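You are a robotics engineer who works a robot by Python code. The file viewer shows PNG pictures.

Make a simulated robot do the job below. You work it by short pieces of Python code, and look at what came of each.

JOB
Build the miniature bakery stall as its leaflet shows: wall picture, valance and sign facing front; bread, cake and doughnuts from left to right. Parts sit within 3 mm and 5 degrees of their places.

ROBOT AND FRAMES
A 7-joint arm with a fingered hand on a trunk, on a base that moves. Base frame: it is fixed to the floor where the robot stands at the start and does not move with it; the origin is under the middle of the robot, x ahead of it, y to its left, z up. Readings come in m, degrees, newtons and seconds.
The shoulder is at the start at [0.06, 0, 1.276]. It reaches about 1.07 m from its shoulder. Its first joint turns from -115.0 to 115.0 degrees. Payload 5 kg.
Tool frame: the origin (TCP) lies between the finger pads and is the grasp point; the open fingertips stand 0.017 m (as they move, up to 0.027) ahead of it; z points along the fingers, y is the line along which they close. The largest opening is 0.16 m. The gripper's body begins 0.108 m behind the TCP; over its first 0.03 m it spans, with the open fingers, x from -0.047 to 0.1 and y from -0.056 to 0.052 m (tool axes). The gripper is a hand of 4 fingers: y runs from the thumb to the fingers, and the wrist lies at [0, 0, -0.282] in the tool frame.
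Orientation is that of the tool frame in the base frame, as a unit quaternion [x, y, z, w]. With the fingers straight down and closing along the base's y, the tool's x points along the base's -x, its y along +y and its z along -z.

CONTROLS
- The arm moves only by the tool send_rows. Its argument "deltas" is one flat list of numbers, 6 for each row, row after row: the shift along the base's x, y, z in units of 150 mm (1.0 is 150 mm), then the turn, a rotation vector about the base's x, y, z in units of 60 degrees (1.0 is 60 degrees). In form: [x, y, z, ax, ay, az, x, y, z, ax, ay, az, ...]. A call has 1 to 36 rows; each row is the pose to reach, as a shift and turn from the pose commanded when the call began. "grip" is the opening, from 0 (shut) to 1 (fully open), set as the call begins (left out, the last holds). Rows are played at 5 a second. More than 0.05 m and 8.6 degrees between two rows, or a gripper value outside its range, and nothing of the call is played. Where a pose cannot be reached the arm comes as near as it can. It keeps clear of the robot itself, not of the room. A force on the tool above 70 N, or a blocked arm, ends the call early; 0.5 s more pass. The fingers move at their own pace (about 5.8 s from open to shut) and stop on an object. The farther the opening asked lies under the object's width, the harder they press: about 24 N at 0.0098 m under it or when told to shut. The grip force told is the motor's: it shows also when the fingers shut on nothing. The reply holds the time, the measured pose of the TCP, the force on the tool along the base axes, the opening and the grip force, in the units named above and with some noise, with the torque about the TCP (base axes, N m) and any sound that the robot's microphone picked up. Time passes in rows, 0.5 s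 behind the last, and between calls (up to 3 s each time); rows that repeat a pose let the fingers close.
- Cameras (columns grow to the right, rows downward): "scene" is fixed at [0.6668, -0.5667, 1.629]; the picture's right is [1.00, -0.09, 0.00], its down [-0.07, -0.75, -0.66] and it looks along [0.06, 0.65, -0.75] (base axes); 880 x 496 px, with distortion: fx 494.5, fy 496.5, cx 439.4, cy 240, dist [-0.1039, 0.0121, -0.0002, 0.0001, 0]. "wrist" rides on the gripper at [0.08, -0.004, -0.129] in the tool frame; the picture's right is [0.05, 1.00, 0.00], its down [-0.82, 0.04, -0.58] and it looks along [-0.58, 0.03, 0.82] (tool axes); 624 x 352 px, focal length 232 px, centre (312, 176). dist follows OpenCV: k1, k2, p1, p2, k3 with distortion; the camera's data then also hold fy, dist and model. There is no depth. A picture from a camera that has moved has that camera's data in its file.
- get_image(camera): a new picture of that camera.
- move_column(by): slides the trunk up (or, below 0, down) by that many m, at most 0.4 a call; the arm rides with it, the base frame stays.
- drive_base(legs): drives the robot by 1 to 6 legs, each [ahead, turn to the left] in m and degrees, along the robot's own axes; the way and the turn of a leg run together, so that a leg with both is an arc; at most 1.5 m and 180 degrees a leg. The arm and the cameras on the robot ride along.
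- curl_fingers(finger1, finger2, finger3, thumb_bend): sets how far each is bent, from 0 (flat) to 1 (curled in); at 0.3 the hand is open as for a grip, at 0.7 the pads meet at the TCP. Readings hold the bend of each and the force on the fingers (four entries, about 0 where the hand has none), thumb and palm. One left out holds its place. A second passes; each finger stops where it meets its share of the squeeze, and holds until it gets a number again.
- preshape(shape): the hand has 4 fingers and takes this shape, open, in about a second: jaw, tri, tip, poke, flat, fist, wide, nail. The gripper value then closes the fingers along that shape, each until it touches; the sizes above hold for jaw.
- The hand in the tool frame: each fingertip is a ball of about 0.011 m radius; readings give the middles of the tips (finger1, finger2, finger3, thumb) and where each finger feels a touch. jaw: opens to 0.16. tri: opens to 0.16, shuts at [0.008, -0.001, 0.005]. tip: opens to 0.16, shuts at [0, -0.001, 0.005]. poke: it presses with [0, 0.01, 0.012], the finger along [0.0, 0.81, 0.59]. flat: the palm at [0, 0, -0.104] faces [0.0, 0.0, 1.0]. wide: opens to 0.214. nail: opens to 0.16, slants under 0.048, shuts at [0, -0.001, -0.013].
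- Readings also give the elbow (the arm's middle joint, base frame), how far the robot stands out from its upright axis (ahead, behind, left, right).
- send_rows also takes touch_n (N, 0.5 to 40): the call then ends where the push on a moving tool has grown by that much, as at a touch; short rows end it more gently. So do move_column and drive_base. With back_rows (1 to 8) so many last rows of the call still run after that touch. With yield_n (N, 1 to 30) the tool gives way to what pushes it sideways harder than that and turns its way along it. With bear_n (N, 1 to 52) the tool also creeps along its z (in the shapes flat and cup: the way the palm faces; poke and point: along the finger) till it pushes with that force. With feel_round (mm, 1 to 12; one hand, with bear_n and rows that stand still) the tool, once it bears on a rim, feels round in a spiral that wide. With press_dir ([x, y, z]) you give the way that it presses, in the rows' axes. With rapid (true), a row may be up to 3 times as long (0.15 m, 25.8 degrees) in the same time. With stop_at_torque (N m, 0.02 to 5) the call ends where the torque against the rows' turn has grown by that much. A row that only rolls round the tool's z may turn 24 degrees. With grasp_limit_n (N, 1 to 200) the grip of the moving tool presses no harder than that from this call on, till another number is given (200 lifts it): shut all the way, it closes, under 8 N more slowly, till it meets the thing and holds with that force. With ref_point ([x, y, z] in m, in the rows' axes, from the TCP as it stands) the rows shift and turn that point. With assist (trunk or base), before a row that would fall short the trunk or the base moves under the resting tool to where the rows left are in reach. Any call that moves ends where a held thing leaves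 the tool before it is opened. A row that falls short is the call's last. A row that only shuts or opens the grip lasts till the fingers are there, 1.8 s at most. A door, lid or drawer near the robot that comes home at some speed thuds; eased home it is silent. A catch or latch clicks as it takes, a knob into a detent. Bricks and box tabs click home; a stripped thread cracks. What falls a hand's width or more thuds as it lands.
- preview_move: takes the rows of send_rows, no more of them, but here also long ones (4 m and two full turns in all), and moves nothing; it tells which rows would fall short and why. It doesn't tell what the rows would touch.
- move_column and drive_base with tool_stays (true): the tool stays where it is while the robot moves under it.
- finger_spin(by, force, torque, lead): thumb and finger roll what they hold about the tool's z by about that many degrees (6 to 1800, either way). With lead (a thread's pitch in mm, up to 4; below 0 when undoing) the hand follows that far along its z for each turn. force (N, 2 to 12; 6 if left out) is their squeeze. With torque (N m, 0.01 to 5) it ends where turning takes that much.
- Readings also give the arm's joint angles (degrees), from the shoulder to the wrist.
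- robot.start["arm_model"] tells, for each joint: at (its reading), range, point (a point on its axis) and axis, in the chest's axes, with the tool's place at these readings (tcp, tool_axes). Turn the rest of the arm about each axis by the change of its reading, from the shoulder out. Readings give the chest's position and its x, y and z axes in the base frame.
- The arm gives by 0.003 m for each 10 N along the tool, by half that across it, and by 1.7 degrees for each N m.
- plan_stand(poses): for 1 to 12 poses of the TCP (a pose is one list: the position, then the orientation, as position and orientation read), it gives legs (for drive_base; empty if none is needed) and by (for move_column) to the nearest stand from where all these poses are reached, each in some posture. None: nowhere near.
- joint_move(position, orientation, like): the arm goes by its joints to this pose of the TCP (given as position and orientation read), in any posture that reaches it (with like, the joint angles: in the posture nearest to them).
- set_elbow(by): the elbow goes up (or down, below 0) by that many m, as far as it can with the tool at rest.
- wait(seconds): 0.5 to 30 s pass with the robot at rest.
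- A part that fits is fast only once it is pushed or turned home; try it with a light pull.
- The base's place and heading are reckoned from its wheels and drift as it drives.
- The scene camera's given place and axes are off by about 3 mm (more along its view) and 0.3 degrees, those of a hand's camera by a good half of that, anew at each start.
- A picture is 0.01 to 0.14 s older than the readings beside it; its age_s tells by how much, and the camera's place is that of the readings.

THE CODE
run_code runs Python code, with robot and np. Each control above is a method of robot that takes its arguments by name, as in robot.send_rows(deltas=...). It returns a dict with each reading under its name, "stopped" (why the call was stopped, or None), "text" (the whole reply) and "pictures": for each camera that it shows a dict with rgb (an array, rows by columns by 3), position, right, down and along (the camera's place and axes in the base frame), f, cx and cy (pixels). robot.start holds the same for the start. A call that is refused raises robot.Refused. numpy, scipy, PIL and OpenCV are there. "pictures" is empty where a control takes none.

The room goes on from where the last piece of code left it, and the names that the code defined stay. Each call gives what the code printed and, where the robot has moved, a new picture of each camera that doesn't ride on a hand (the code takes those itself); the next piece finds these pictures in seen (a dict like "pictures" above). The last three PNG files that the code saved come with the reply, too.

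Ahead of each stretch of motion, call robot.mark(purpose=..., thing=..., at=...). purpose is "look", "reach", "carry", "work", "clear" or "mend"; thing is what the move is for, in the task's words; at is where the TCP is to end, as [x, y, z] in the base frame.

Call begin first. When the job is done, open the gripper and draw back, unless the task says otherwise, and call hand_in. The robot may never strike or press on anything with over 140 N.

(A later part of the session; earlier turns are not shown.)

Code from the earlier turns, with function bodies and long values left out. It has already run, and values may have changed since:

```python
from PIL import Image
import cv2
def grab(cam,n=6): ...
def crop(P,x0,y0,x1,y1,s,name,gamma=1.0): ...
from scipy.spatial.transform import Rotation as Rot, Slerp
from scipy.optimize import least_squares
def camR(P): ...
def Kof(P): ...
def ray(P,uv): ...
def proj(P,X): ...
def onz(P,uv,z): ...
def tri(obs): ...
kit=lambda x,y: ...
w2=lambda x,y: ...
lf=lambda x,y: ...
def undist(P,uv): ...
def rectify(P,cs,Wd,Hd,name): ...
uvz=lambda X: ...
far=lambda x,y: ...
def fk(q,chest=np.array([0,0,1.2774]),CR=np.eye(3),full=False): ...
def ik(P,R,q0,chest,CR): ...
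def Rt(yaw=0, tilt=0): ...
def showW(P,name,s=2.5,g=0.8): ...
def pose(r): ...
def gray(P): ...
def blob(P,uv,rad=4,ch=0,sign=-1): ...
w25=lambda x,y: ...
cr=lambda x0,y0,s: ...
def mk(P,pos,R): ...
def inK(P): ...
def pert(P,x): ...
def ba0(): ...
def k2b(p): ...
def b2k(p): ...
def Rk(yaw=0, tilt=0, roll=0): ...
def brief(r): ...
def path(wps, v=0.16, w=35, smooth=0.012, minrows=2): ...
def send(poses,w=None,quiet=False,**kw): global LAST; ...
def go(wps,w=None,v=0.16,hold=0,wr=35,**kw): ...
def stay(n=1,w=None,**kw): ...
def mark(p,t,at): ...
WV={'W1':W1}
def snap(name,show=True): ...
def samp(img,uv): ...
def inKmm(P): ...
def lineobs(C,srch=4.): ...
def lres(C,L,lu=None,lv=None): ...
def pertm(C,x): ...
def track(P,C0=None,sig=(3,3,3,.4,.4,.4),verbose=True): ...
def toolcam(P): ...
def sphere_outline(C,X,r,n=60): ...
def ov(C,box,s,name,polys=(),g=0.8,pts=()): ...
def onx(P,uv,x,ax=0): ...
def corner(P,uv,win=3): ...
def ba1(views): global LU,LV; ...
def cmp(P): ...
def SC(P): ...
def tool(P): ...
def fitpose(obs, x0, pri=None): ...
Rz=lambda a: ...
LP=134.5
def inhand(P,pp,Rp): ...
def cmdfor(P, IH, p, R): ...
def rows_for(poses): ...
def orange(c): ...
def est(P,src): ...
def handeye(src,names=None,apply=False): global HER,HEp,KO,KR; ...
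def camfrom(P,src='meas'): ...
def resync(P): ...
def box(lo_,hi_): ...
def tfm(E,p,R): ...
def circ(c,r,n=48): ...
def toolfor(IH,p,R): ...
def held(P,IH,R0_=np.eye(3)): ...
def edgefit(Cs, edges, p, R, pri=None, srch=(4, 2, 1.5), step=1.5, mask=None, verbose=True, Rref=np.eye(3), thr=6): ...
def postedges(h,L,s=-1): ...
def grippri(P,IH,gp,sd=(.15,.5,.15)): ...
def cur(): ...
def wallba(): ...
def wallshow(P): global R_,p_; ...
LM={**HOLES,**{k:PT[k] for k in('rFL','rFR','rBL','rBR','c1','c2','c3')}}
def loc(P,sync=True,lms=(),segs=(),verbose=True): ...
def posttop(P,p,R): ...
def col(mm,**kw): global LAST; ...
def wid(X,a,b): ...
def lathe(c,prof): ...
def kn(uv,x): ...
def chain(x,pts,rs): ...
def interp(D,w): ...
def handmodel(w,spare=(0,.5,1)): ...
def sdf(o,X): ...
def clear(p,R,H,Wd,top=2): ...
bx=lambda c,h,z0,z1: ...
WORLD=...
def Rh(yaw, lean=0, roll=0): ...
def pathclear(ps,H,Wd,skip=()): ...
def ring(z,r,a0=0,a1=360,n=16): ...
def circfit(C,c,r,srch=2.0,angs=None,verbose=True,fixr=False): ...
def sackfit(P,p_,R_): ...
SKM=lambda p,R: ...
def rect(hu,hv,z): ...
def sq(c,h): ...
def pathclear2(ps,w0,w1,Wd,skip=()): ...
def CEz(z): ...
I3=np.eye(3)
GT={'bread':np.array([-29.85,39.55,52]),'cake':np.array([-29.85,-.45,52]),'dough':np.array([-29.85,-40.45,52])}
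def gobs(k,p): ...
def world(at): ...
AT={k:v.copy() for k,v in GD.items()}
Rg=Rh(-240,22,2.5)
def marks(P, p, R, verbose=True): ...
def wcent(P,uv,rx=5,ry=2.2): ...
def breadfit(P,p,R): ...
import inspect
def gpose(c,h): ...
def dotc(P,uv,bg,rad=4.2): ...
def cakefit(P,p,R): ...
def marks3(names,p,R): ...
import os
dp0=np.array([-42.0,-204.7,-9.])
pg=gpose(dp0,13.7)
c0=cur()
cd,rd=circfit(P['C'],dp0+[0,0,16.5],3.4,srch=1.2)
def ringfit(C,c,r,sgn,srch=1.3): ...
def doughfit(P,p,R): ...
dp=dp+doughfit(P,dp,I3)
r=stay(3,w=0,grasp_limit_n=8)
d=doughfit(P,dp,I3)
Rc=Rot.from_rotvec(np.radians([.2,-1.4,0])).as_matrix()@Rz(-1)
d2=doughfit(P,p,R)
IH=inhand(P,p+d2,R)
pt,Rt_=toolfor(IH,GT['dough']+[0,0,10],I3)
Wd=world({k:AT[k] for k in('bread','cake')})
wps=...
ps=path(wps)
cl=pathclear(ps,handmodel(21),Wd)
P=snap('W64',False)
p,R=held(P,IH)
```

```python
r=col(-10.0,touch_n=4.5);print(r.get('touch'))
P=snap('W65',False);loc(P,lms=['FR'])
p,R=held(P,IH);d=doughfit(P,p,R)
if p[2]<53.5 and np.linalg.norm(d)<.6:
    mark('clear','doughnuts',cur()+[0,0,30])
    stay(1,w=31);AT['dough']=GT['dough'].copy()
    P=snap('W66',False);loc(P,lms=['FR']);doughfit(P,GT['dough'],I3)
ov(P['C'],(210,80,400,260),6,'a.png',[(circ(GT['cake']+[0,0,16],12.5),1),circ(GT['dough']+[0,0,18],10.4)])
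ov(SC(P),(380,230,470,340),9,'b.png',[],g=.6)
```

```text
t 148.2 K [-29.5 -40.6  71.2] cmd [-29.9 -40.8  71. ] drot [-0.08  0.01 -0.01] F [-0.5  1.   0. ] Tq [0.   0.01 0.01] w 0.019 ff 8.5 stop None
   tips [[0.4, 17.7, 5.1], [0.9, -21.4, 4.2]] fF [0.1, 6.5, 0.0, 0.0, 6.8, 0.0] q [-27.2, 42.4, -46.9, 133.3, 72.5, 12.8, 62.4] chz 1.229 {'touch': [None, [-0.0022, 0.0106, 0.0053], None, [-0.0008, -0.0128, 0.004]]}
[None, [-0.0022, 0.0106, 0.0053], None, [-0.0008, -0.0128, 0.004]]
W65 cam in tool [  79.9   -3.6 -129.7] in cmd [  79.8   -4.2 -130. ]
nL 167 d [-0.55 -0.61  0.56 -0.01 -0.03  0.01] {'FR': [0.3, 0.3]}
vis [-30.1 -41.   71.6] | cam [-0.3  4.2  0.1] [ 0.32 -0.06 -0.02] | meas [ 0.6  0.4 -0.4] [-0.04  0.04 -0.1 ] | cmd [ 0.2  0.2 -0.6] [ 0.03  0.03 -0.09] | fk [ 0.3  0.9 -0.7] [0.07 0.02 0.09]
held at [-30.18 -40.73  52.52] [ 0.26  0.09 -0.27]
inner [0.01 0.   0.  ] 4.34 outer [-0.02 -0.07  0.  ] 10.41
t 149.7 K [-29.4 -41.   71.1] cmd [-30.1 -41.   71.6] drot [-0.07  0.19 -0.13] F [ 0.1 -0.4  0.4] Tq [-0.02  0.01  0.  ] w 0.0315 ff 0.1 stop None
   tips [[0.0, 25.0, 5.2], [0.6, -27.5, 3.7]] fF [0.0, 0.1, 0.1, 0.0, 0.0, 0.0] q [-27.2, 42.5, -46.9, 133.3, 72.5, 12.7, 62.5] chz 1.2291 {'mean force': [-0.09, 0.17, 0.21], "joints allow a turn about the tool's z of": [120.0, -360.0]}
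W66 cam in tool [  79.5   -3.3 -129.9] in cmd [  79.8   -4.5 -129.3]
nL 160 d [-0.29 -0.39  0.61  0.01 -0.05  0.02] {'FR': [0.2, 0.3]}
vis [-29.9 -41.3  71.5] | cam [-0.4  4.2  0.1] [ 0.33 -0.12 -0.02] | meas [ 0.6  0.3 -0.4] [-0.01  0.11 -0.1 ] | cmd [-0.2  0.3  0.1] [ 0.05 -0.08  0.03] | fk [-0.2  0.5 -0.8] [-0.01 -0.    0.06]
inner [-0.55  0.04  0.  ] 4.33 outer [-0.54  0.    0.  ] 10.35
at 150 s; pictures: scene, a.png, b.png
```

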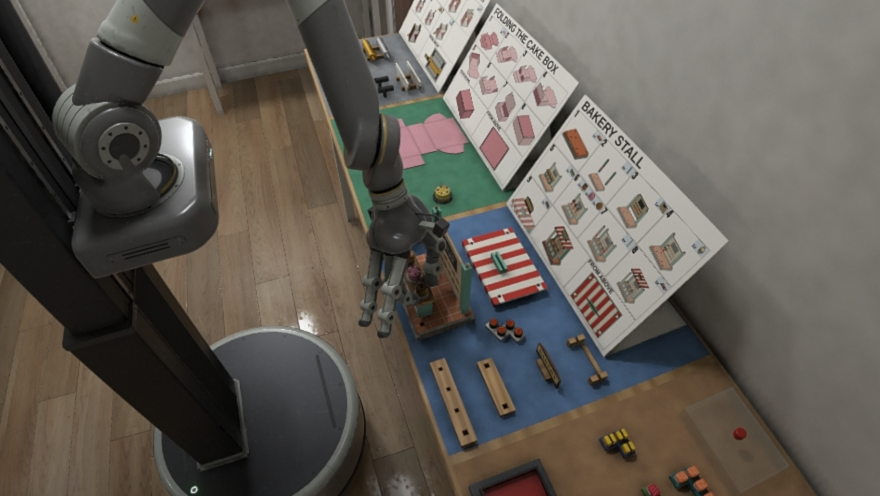

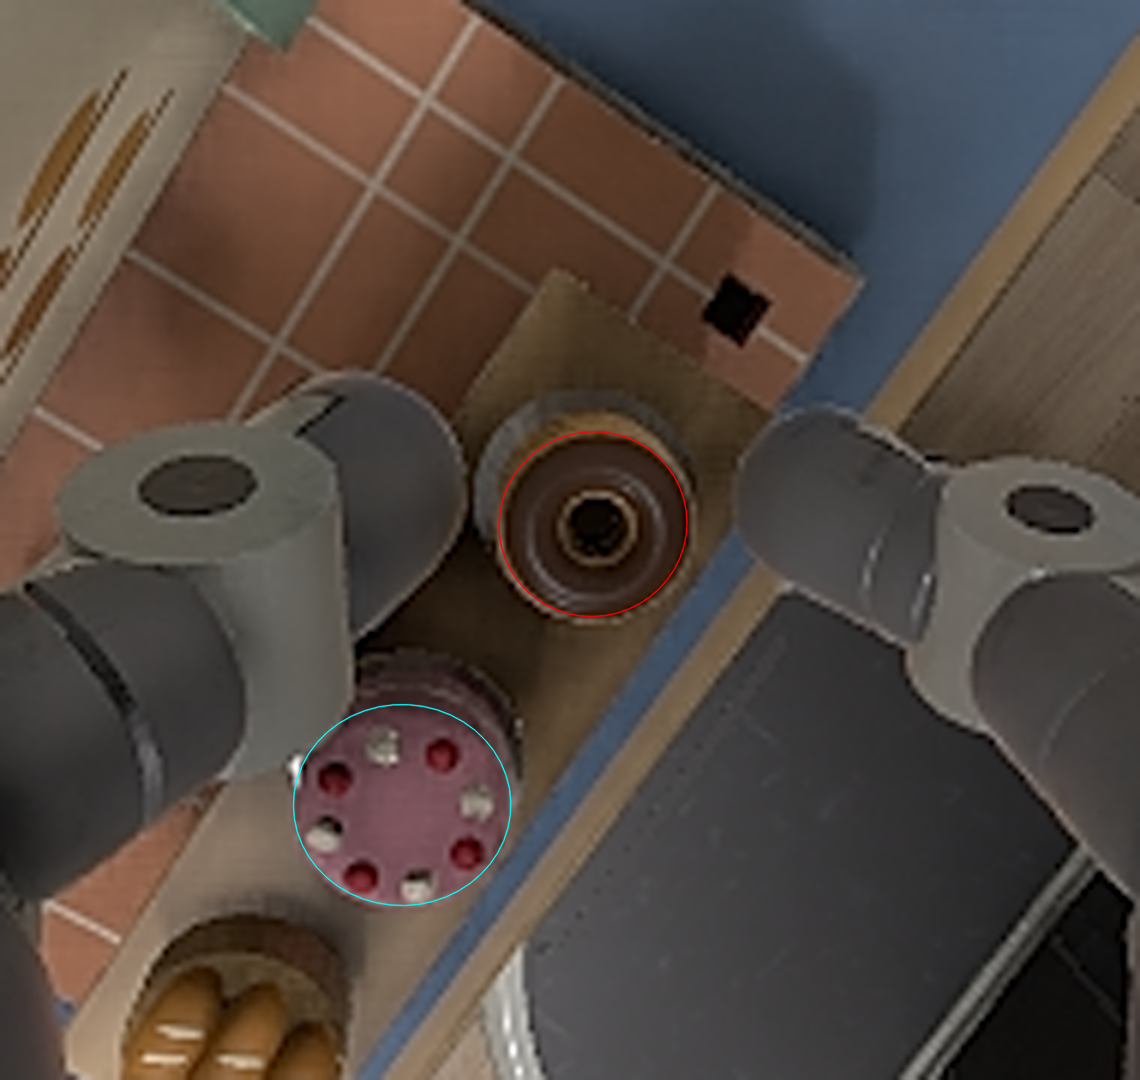

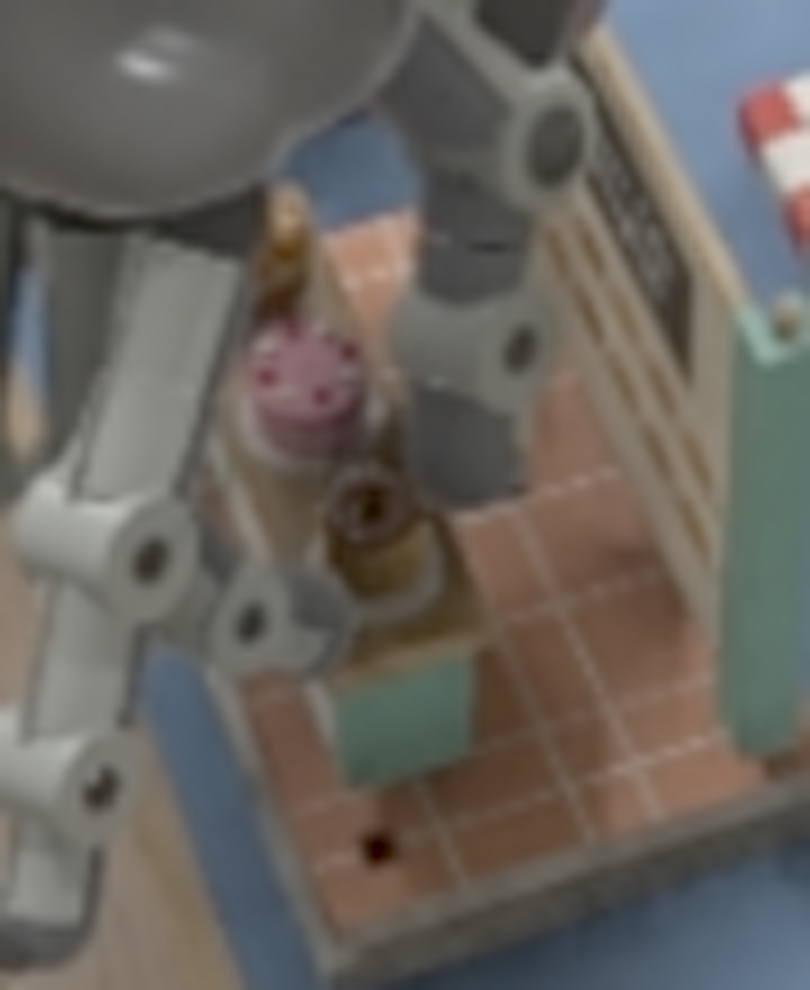

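```python
X0=np.array([155,6,5.])
for k,W in WV.items():
    if 'C' not in W: continue
    C=W['C'];d=X0-C['position'];uv=proj(C,X0)
    if d@C['along']>30 and 5<uv[0]<619 and 5<uv[1]<347:
        print(k,C['position'].round(0),uv.round(0),round(np.linalg.norm(d)),round(np.degrees(np.arccos(-d[2]/np.linalg.norm(d)))),end=' | ')
print();print({k:(np.round(v[0],0).tolist(),np.round(v[1],0).tolist()) if not isinstance(v[0],str) else v for k,v in WORLD.items()})
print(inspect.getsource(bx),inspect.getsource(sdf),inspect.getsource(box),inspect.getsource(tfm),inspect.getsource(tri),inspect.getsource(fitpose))
showW(WV['W12'],'a.png');showW(WV['W2'],'b.png')
ov(SC(P),(440,200,640,420),5,'c.png',[],g=.7)
```

```text
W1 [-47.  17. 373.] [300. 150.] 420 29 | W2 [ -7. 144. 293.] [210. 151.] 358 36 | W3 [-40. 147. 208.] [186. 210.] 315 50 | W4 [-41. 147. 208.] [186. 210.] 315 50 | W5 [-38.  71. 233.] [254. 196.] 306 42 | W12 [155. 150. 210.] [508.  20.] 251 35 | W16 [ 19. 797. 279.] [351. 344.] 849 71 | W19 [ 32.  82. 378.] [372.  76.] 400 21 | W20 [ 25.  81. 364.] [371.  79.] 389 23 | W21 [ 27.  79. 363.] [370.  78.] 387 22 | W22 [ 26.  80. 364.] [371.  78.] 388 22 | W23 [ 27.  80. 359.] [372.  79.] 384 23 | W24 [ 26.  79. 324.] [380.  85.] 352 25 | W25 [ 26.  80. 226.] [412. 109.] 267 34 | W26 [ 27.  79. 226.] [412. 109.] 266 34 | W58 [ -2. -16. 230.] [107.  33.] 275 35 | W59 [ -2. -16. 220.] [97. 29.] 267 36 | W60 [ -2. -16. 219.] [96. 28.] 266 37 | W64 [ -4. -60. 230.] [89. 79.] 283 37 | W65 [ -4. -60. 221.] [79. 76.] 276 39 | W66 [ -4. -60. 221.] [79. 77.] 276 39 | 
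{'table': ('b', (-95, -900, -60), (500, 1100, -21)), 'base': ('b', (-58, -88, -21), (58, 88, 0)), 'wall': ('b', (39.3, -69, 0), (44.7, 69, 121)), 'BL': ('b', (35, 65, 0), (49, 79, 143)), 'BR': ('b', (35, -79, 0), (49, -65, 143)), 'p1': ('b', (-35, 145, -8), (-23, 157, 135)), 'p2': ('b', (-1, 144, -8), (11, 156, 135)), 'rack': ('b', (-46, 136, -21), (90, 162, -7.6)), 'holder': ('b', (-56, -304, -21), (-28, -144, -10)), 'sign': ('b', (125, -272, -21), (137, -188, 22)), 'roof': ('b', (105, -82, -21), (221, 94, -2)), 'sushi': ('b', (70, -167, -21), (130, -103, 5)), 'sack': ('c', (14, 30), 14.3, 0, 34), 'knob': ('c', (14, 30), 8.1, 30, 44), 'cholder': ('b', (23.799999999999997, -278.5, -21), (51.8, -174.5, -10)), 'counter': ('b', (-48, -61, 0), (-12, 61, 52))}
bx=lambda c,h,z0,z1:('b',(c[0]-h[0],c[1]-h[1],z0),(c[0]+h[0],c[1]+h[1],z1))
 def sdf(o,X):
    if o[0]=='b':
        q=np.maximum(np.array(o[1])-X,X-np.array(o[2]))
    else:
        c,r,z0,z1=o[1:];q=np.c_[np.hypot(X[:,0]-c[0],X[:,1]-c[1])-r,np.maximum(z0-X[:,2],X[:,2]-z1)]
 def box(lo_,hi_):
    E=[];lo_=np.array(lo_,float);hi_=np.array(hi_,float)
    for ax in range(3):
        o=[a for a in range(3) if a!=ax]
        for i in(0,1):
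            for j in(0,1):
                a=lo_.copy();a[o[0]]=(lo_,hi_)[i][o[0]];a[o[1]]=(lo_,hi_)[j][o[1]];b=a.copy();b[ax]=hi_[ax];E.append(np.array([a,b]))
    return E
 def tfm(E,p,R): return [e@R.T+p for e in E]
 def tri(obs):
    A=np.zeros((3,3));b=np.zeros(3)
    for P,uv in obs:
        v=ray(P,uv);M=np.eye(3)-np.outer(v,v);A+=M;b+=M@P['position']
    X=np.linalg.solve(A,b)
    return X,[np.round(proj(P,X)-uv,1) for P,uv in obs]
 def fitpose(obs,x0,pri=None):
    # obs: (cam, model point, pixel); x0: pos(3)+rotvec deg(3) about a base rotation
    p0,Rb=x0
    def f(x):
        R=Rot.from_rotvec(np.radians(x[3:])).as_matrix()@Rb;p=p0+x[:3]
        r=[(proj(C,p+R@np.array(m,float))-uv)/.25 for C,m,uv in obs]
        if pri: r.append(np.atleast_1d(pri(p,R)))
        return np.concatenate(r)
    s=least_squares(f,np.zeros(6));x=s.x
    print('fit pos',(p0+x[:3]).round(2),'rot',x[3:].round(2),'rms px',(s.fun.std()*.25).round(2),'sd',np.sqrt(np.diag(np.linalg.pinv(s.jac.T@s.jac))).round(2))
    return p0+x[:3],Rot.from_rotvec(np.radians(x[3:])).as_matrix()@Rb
at 150 s; pictures: a.png, b.png, c.png
```

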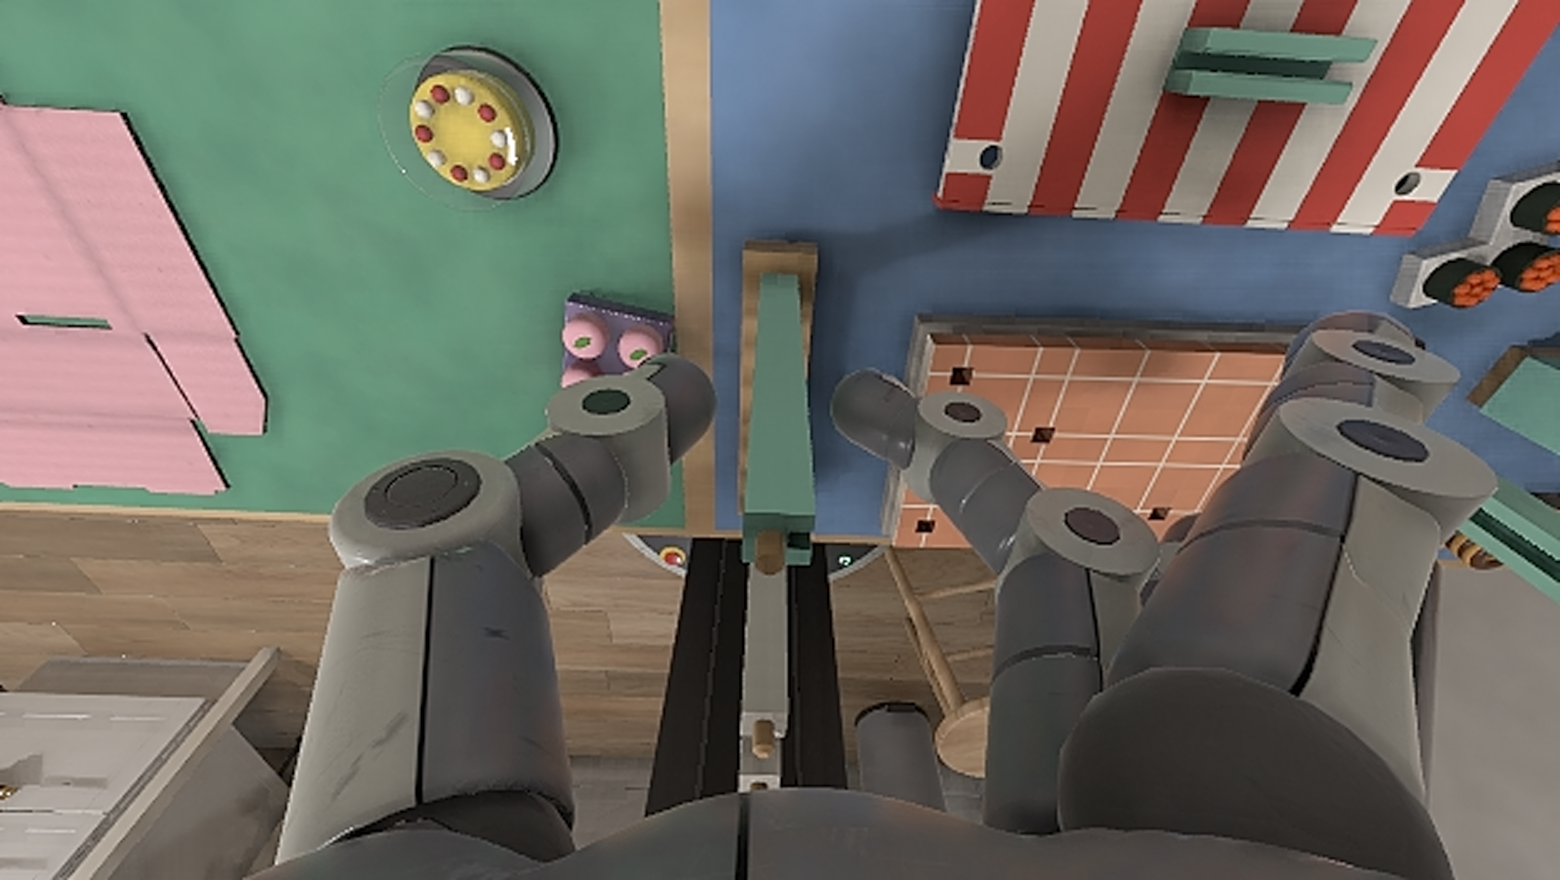

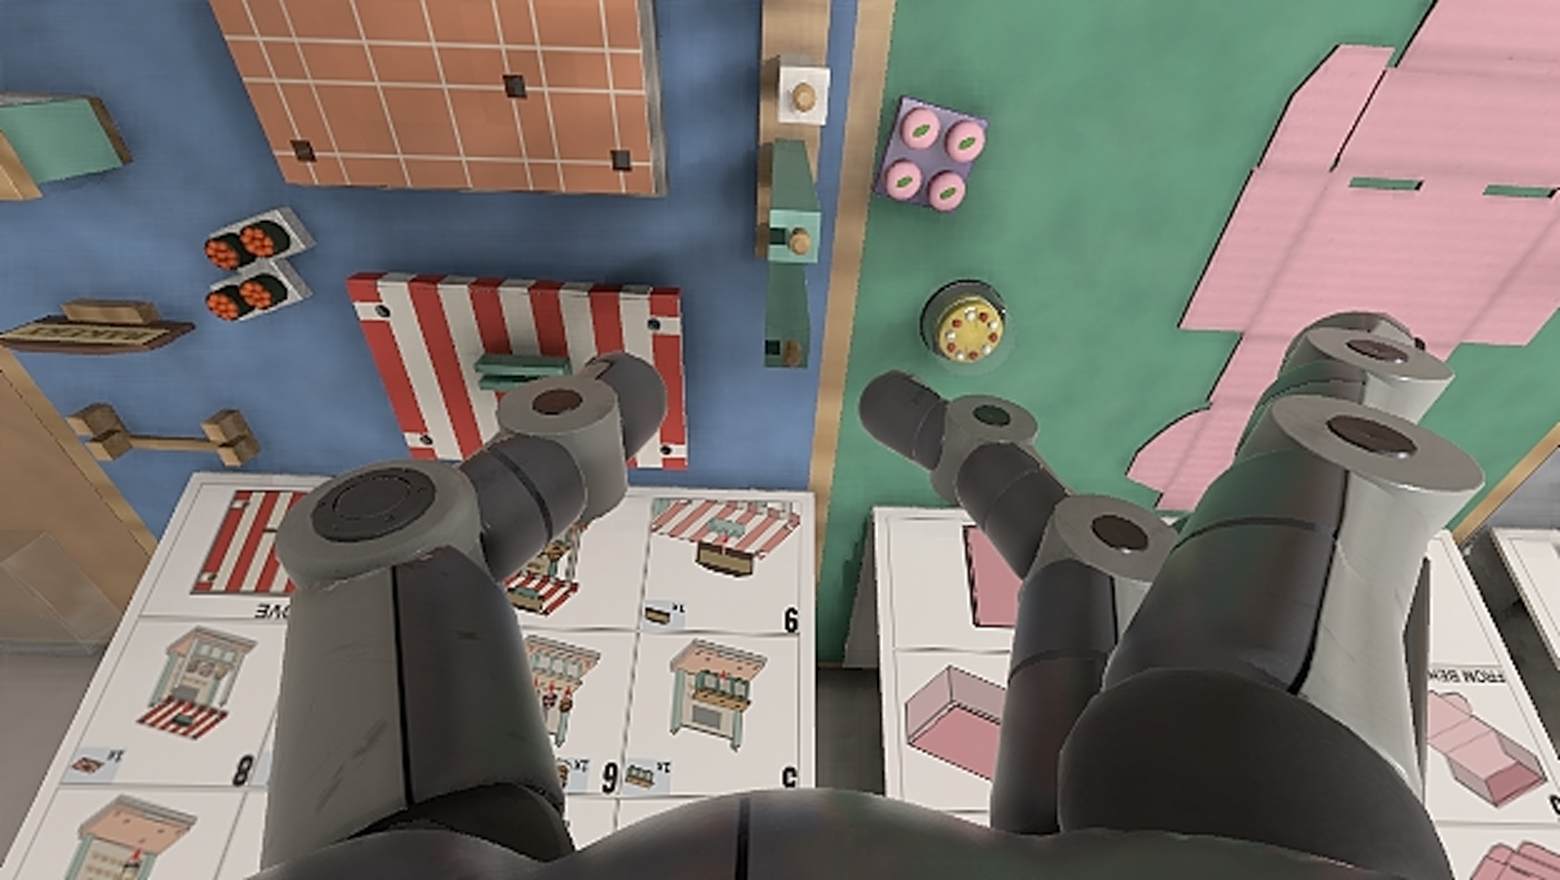

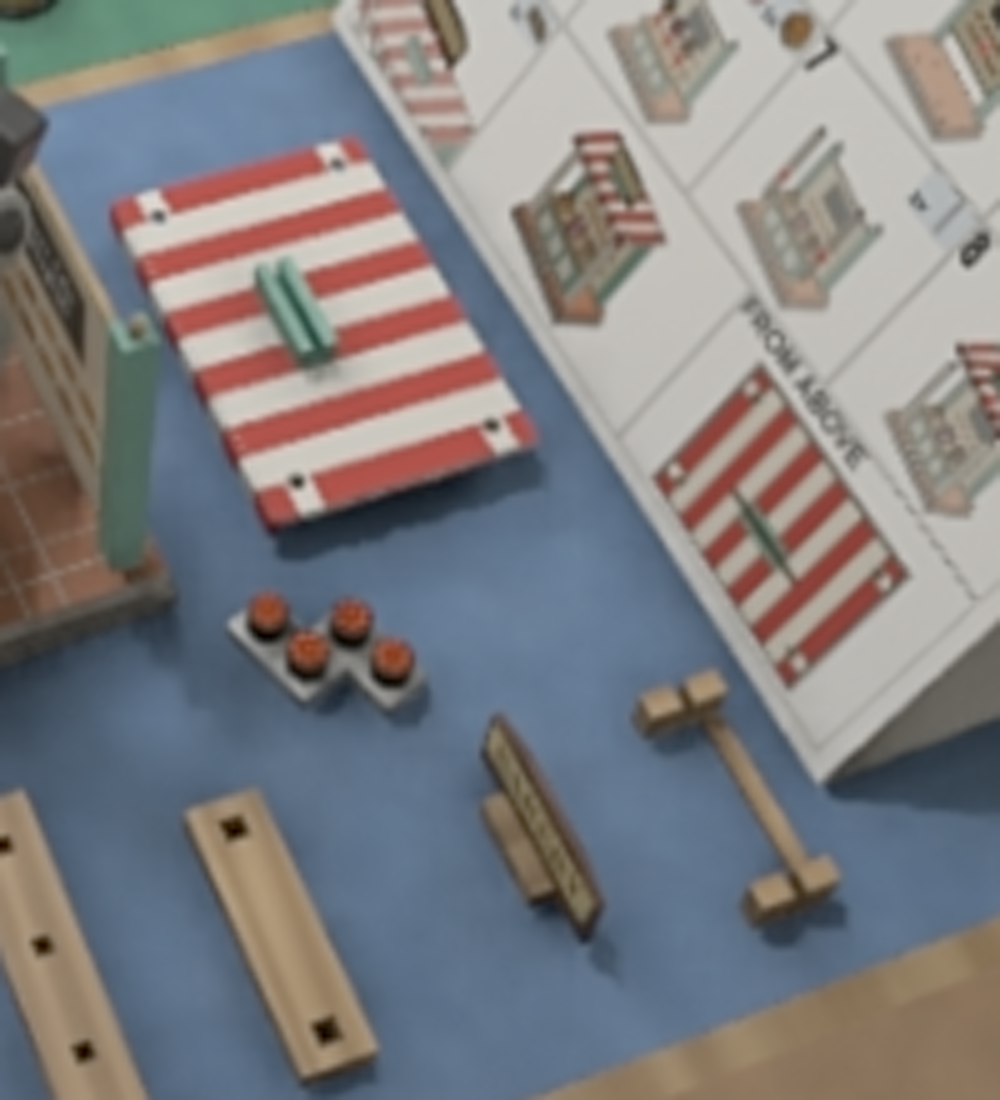

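```python
Hs=np.array([LM[k] for k in('rFL','rFR','rBL','rBR')]);rp=Hs.mean(0);rR=Rz(-1.45)
print(rp,((Hs-rp)@rR).round(2))
def rails(x0=-10,g=2.6,t=5,L=22,h=11): return box((x0-g-t,-L,0),(x0-g,L,h))+box((x0+g,-L,0),(x0+g+t,L,h))
def multi(names,X,polys,half=40,out='a.png',cols=3,size=520,g=.7,pts=()):
    T=[]
    for k in names:
        C=SC(WV[k[1:]]) if k[0]=='s' else WV[k]['C'];uv=proj(C,X);d=(X-C['position'])@C['along'];h=half*C['f']/d;s=size/(2*h)
        s=max(2,round(s));h=size/2/s
        ov(C,(uv[0]-h,uv[1]-h,uv[0]+h+1,uv[1]+h+1),s,'t.png',polys,g=g,pts=pts)
        a=np.array(Image.open('t.png').crop((0,0,size,size)));cv2.putText(a,k,(3,15),0,.5,(255,255,255));T.append(a)
    while len(T)%cols:T.append(0*T[0])
    os.remove('t.png')
    Image.fromarray(np.vstack([np.hstack(T[i:i+cols]) for i in range(0,len(T),cols)])).save(out)
multi(['W12','W25','W66','W5','W2','sW66'],rp+[-10,0,5],tfm(rails(),rp,rR))
multi(['W12','W25','W66','W5','W2','sW66'],rp+[-10,0,5],[],out='b.png')
```

```text
[163.273    5.8087  -2.1475] [[-42.    71.86  -0.03]
 [-41.92 -71.98   0.15]
 [ 42.04  73.64  -0.21]
 [ 41.87 -73.52   0.09]]
at 150 s; pictures: a.png, b.png
```

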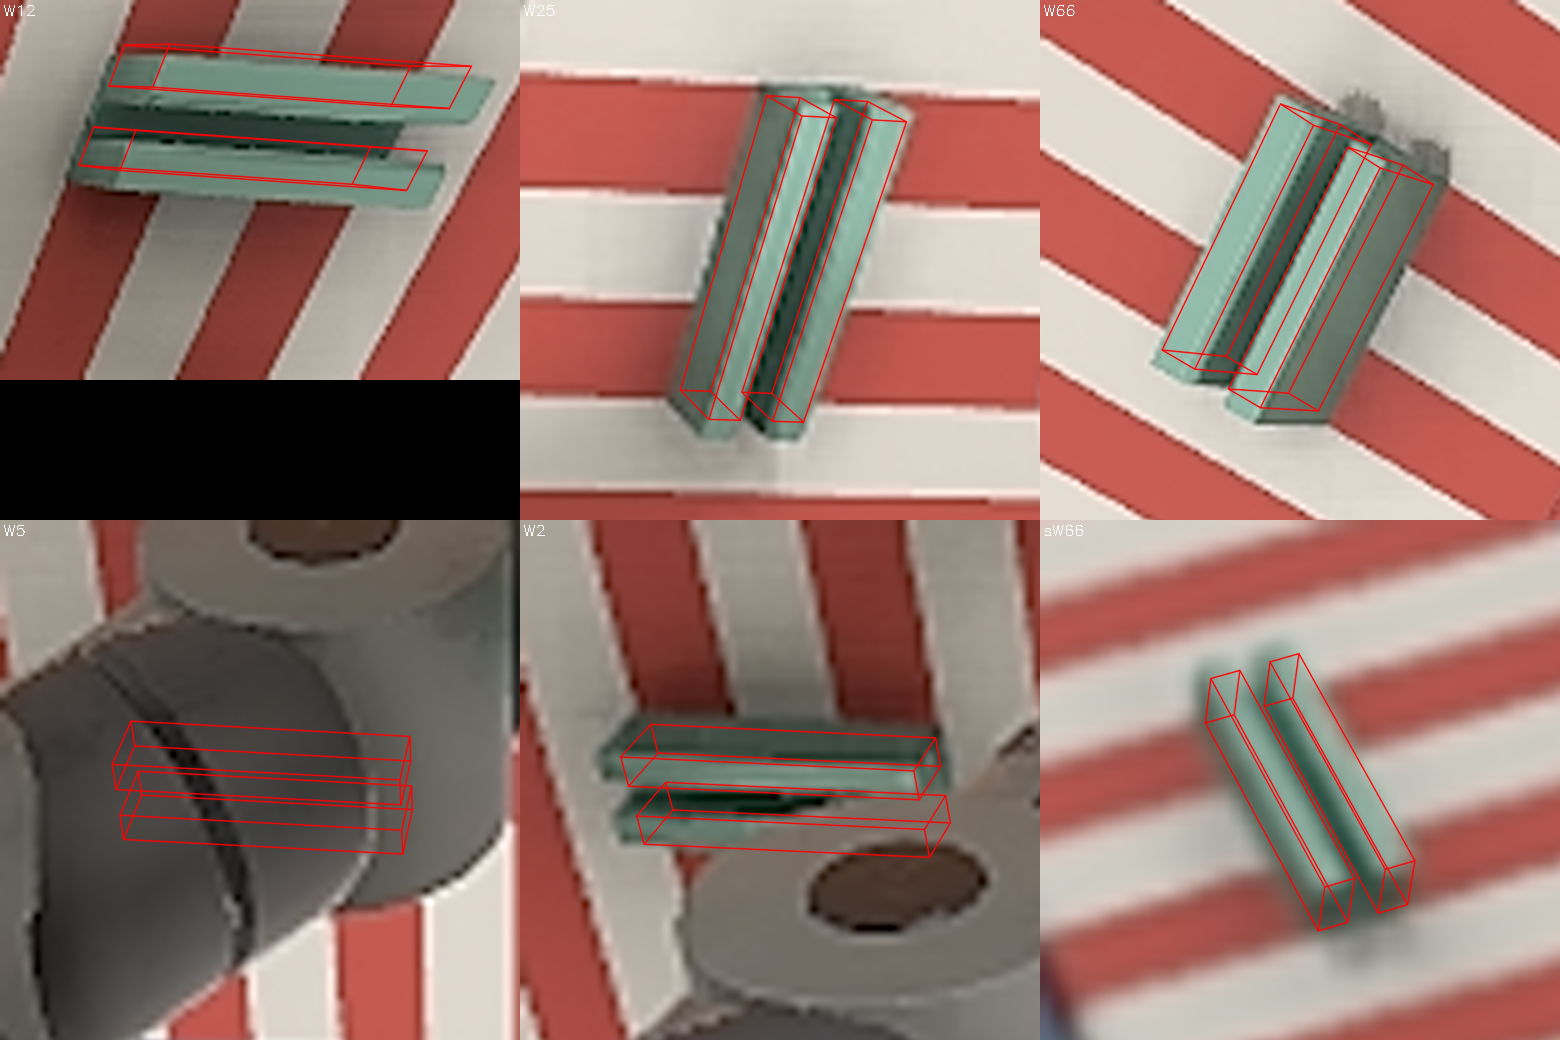

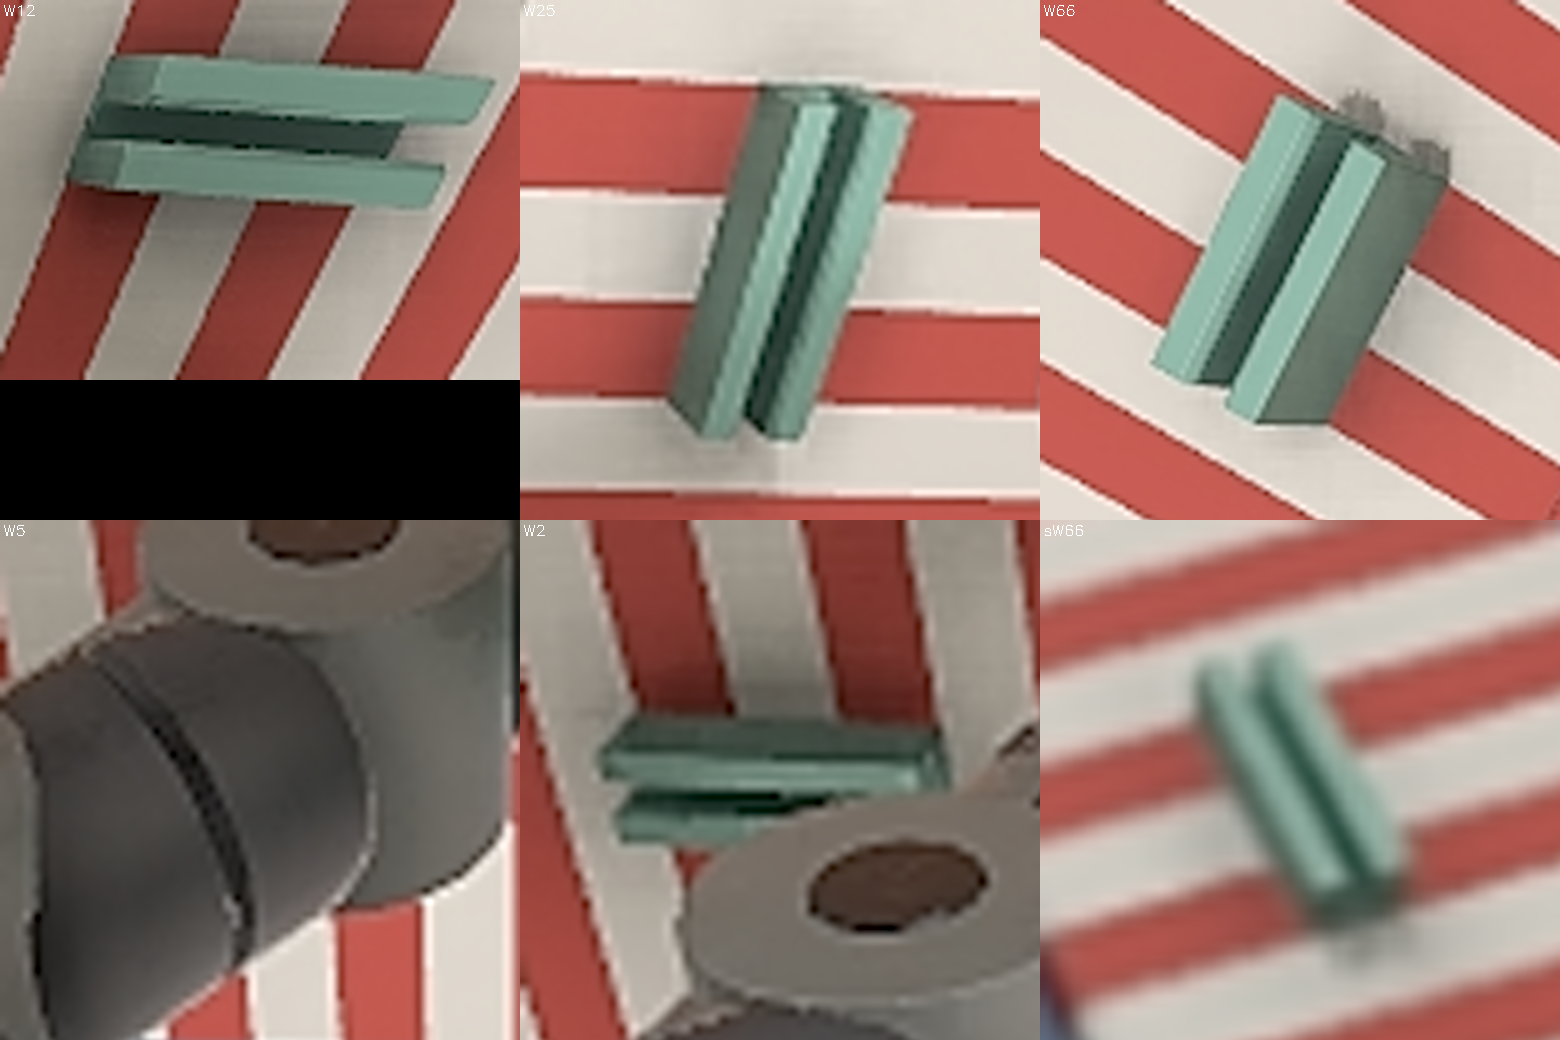

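```python
Wd=world(AT)
p1=np.array([-28.9,150.9,-7.7]);p2=np.array([5.0,150.0,-7.7])
R1=Rh(-181.35,0,2.3);g1=p1+[0,0,98]-R1@[0,-.7,5]
c0=cur()
wps=[(c0+[-1,-.5,24],Rg,.08),((-60,10,112),Rh(-220,14,2.4)),((-78,110,110),Rh(-186,2,2.3)),((-70,g1[1],g1[2]+8),R1),(g1+[-20,0,3],None,.1),(g1,None,.05)]
ps=path(wps);print(g1,len(ps),pathclear(ps,handmodel(31),Wd),pathclear(ps,handmodel(31),Wd,skip=('dough',)))
print(robot.preview_move(deltas=rows_for(ps))['text'])
print(clear(np.array([-42,72,103]),R1,handmodel(30),Wd,4))
R2=Rh(-271.35,0,2.3)
W2_=dict(Wd);W2_['p1']=bx((-42,72),(6,6),0,143)
print(clear(p2+[0,0,103],R2,handmodel(30),W2_,4),clear(np.array([-42,-72,103]),R2,handmodel(28),W2_,4))
```

```text
[-28.9118 150.4014  95.3241] 17 [(4.7, 'f2', 'dough', 0), (4.9, 'thumb', 'dough', 1), (5.6, 'thumb', 'counter', 0), (7.0, 'thumb', 'wall', 0)] [(5.6, 'thumb', 'counter', 0), (6.9, 'thumb', 'wall', 0), (7.2, 'f2', 'counter', 0), (9.4, 'f2', 'p1', 15)]
every row is in reach
fingertips at the last pose, as now bent (base frame): [[0.694, 0.022, 0.954], [0.641, 0.109, 0.932], [0.633, 0.016, 0.946], [0.628, 0.161, 0.932]]
[(2.7, 'thumb', 'p1'), (19.5, 'f2', 'bread'), (21.6, 'f1', 'dough'), (24.8, 'f1', 'cake')]
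[(8.5, 'f2', 'p2'), (10.1, 'thumb', 'p2'), (34.2, 'f1', 'p1'), (52.6, 'thumb', 'BL')] [(0.4, 'thumb', 'BR'), (17.9, 'thumb', 'wall'), (22.9, 'thumb', 'dough'), (33.9, 'f2', 'dough')]
at 150 s; pictures: scene
```

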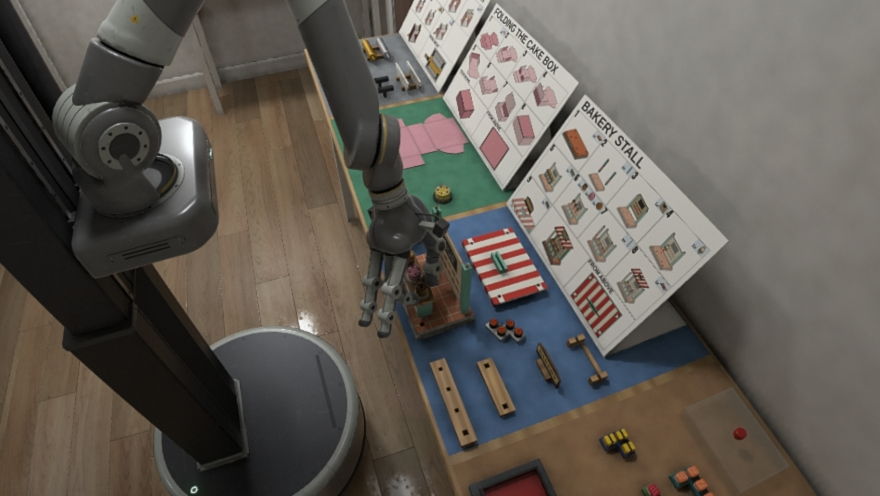

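```python
mark('reach','white front post',g1)
go(wps)
P=snap('W67');loc(P,lms=['FL','rFL'])
Rp=Rz(180-1.35)
pp,Rp=edgefit(P['C'],postedges(6,LP),p1,Rp,lambda p,R:np.r_[(p[2]+7.7)/.2,(np.degrees(Rot.from_matrix(R@Rz(178.65).T).as_rotvec()))/[.4,.4,1.5]],Rref=Rz(180))
ov(P['C'],(250,90,380,330),4.5,'a.png',tfm(box((-6,-6,0),(6,6,LP)),pp,Rp))
print(inhand(P,pp+Rp@[0,0,98],Rp)[0])
for z in(118,122,126,130):print(z,clear(np.array([-42,-72,z]),R2,handmodel(26),W2_,2))
```

```text
t 153.6 K [-29.9 151.1  94.7] cmd [-28.9 150.4  95.3] drot [ 0.17  0.03 -0.18] F [ 0.5 -0.   0.7] Tq [-0.02 -0.   -0.01] w 0.0319 ff 0.1 stop None
   tips [[0.0, 25.0, 5.2], [0.6, -27.5, 3.7]] fF [0.0, 0.0, 0.1, 0.0, 0.0, 0.0] q [-40.7, 34.8, -45.2, 129.9, 34.5, 37.1, 43.4] chz 1.2291 {"joints allow a turn about the tool's z of": [180.0, -300.0]}
W67 cam in tool [  79.4   -5.1 -128. ] in cmd [  78.5   -5.1 -127.4]
nL 201 d [ 0.63  0.34  0.16 -0.11  0.08  0.03] {'FL': [0.1, 0.2]}
vis [-29.8 151.1  94.7] | cam [-3.7  2.5  0. ] [ 0.35  0.12 -0.05] | meas [-0.1 -0.1 -0. ] [ 0.18 -0.1  -0.01] | cmd [ 0.9 -0.7  0.6] [ 0.01 -0.13  0.17] | fk [-0.8 -0.  -0.6] [ 0.04 -0.06 -0.04]
edgefit [-28.75 150.83  -7.58] [ 0.2  -0.23 -1.05] sd [0.32 0.23 0.19 0.1  0.14 0.76] res [0.1, -0.1, -0.5, 0.2, 0.1, -0.1, 0.1, -0.3]
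[0.6727 0.4594 4.3354]
118 [(10.3, 'thumb', 'BR'), (28.0, 'thumb', 'wall')]
122 [(12.9, 'thumb', 'BR'), (30.5, 'thumb', 'wall')]
126 [(15.4, 'thumb', 'BR'), (33.0, 'thumb', 'wall')]
130 [(18.1, 'thumb', 'BR'), (35.6, 'thumb', 'wall')]
at 154 s; pictures: scene, w.png, a.png
```

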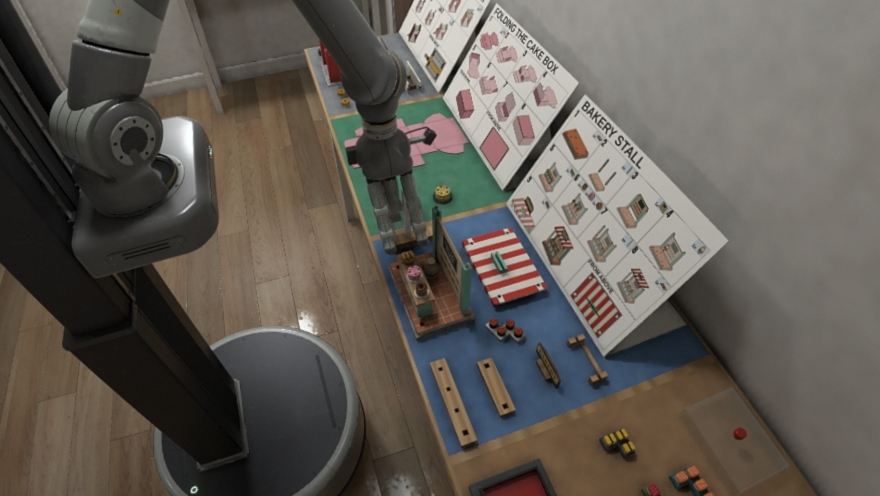

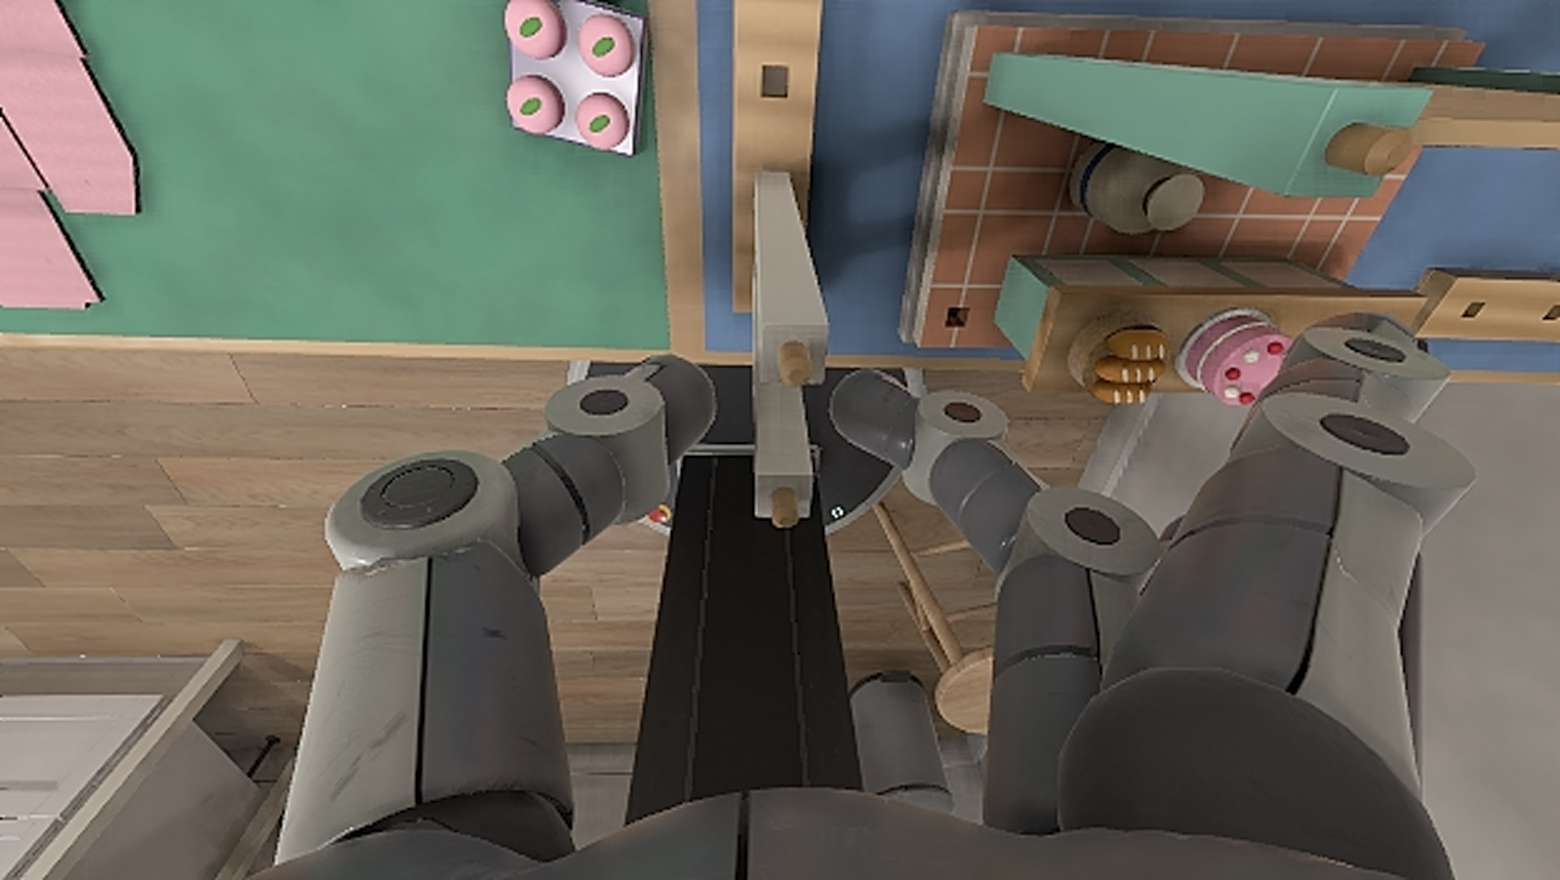

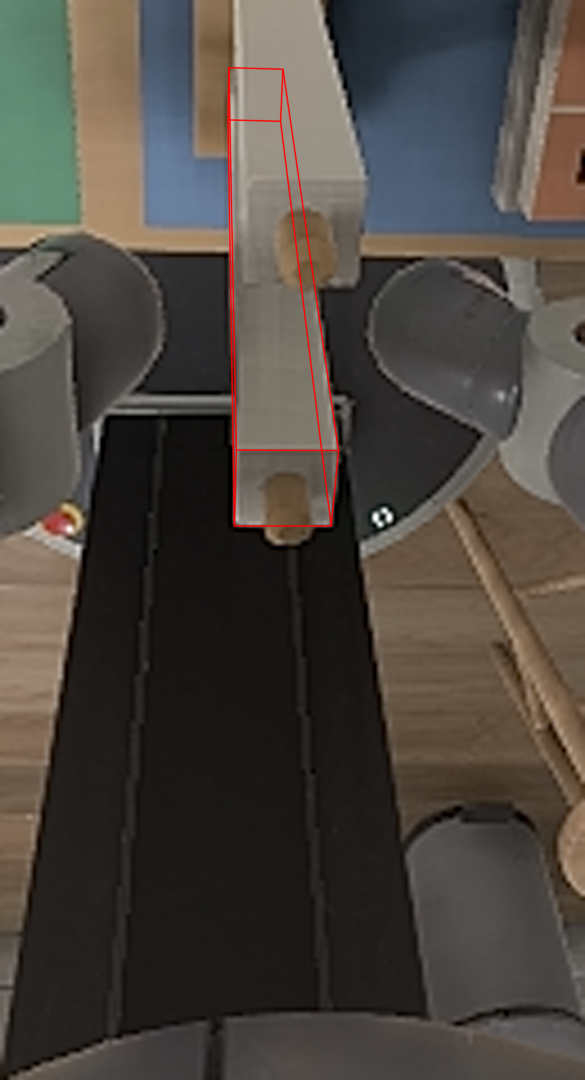

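```python
IH=inhand(P,pp,Rp)
r=stay(4,w=0,grasp_limit_n=15);print(r.get('touch'))
P=snap('W68',False);loc(P,lms=['FL'])
pp2,Rp2=edgefit(P['C'],postedges(6,LP)[3:],pp,Rp,lambda p,R:np.r_[(p-pp)/[.3,.3,.3],(np.degrees(Rot.from_matrix(R@Rz(178.65).T).as_rotvec()))/[1,1,1.5]],Rref=Rz(180))
ov(P['C'],(250,60,380,230),5,'a.png',tfm(box((-6,-6,0),(6,6,LP)),pp2,Rp2))
```

```text
t 156.1 K [-30.  150.8  94.7] cmd [-29.8 151.1  94.7] drot [ 0.16 -0.21 -0.01] F [-0.1  0.1  0.3] Tq [-0.03 -0.    0.02] w 0.01 ff 15.1 stop None
   tips [[-0.3, 12.8, 4.8], [-0.3, -16.3, 3.0]] fF [0.0, 12.9, 0.0, 0.0, 12.9, 0.0] q [-40.8, 34.7, -45.2, 129.9, 34.5, 37.1, 43.4] chz 1.2291 {'mean force': [0.07, -0.1, 0.06], 'touch': [None, [0.0001, 0.0045, 0.0049], None, [-0.0003, -0.0066, 0.0044]], "joints allow a turn about the tool's z of": [180.0, -300.0]}
[None, [0.0001, 0.0045, 0.0049], None, [-0.0003, -0.0066, 0.0044]]
W68 cam in tool [  79.6   -5.  -127.9] in cmd [  78.9   -4.2 -128.1]
nL 206 d [ 0.28 -0.25 -0.06 -0.14  0.11 -0.03] {'FL': [0.1, 0.1]}
vis [-30.  150.8  94.8] | cam [-3.6  2.4 -0.1] [ 0.34  0.15 -0.04] | meas [ 0.  -0.1 -0.1] [ 0.15 -0.15 -0.  ] | cmd [ 0.2  0.3 -0.1] [-0.01  0.06  0.01] | fk [-0.   1.1 -0.2] [ 0.12 -0.08  0.07]
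edgefit [-28.77 150.76  -7.36] [-0.18 -0.54 -0.98] sd [0.3  0.28 0.27 0.13 0.16 0.7 ] res [-0.2, 0.3, 0.0, -0.1, 0.3, -0.2]
at 156 s; pictures: scene, a.png
```

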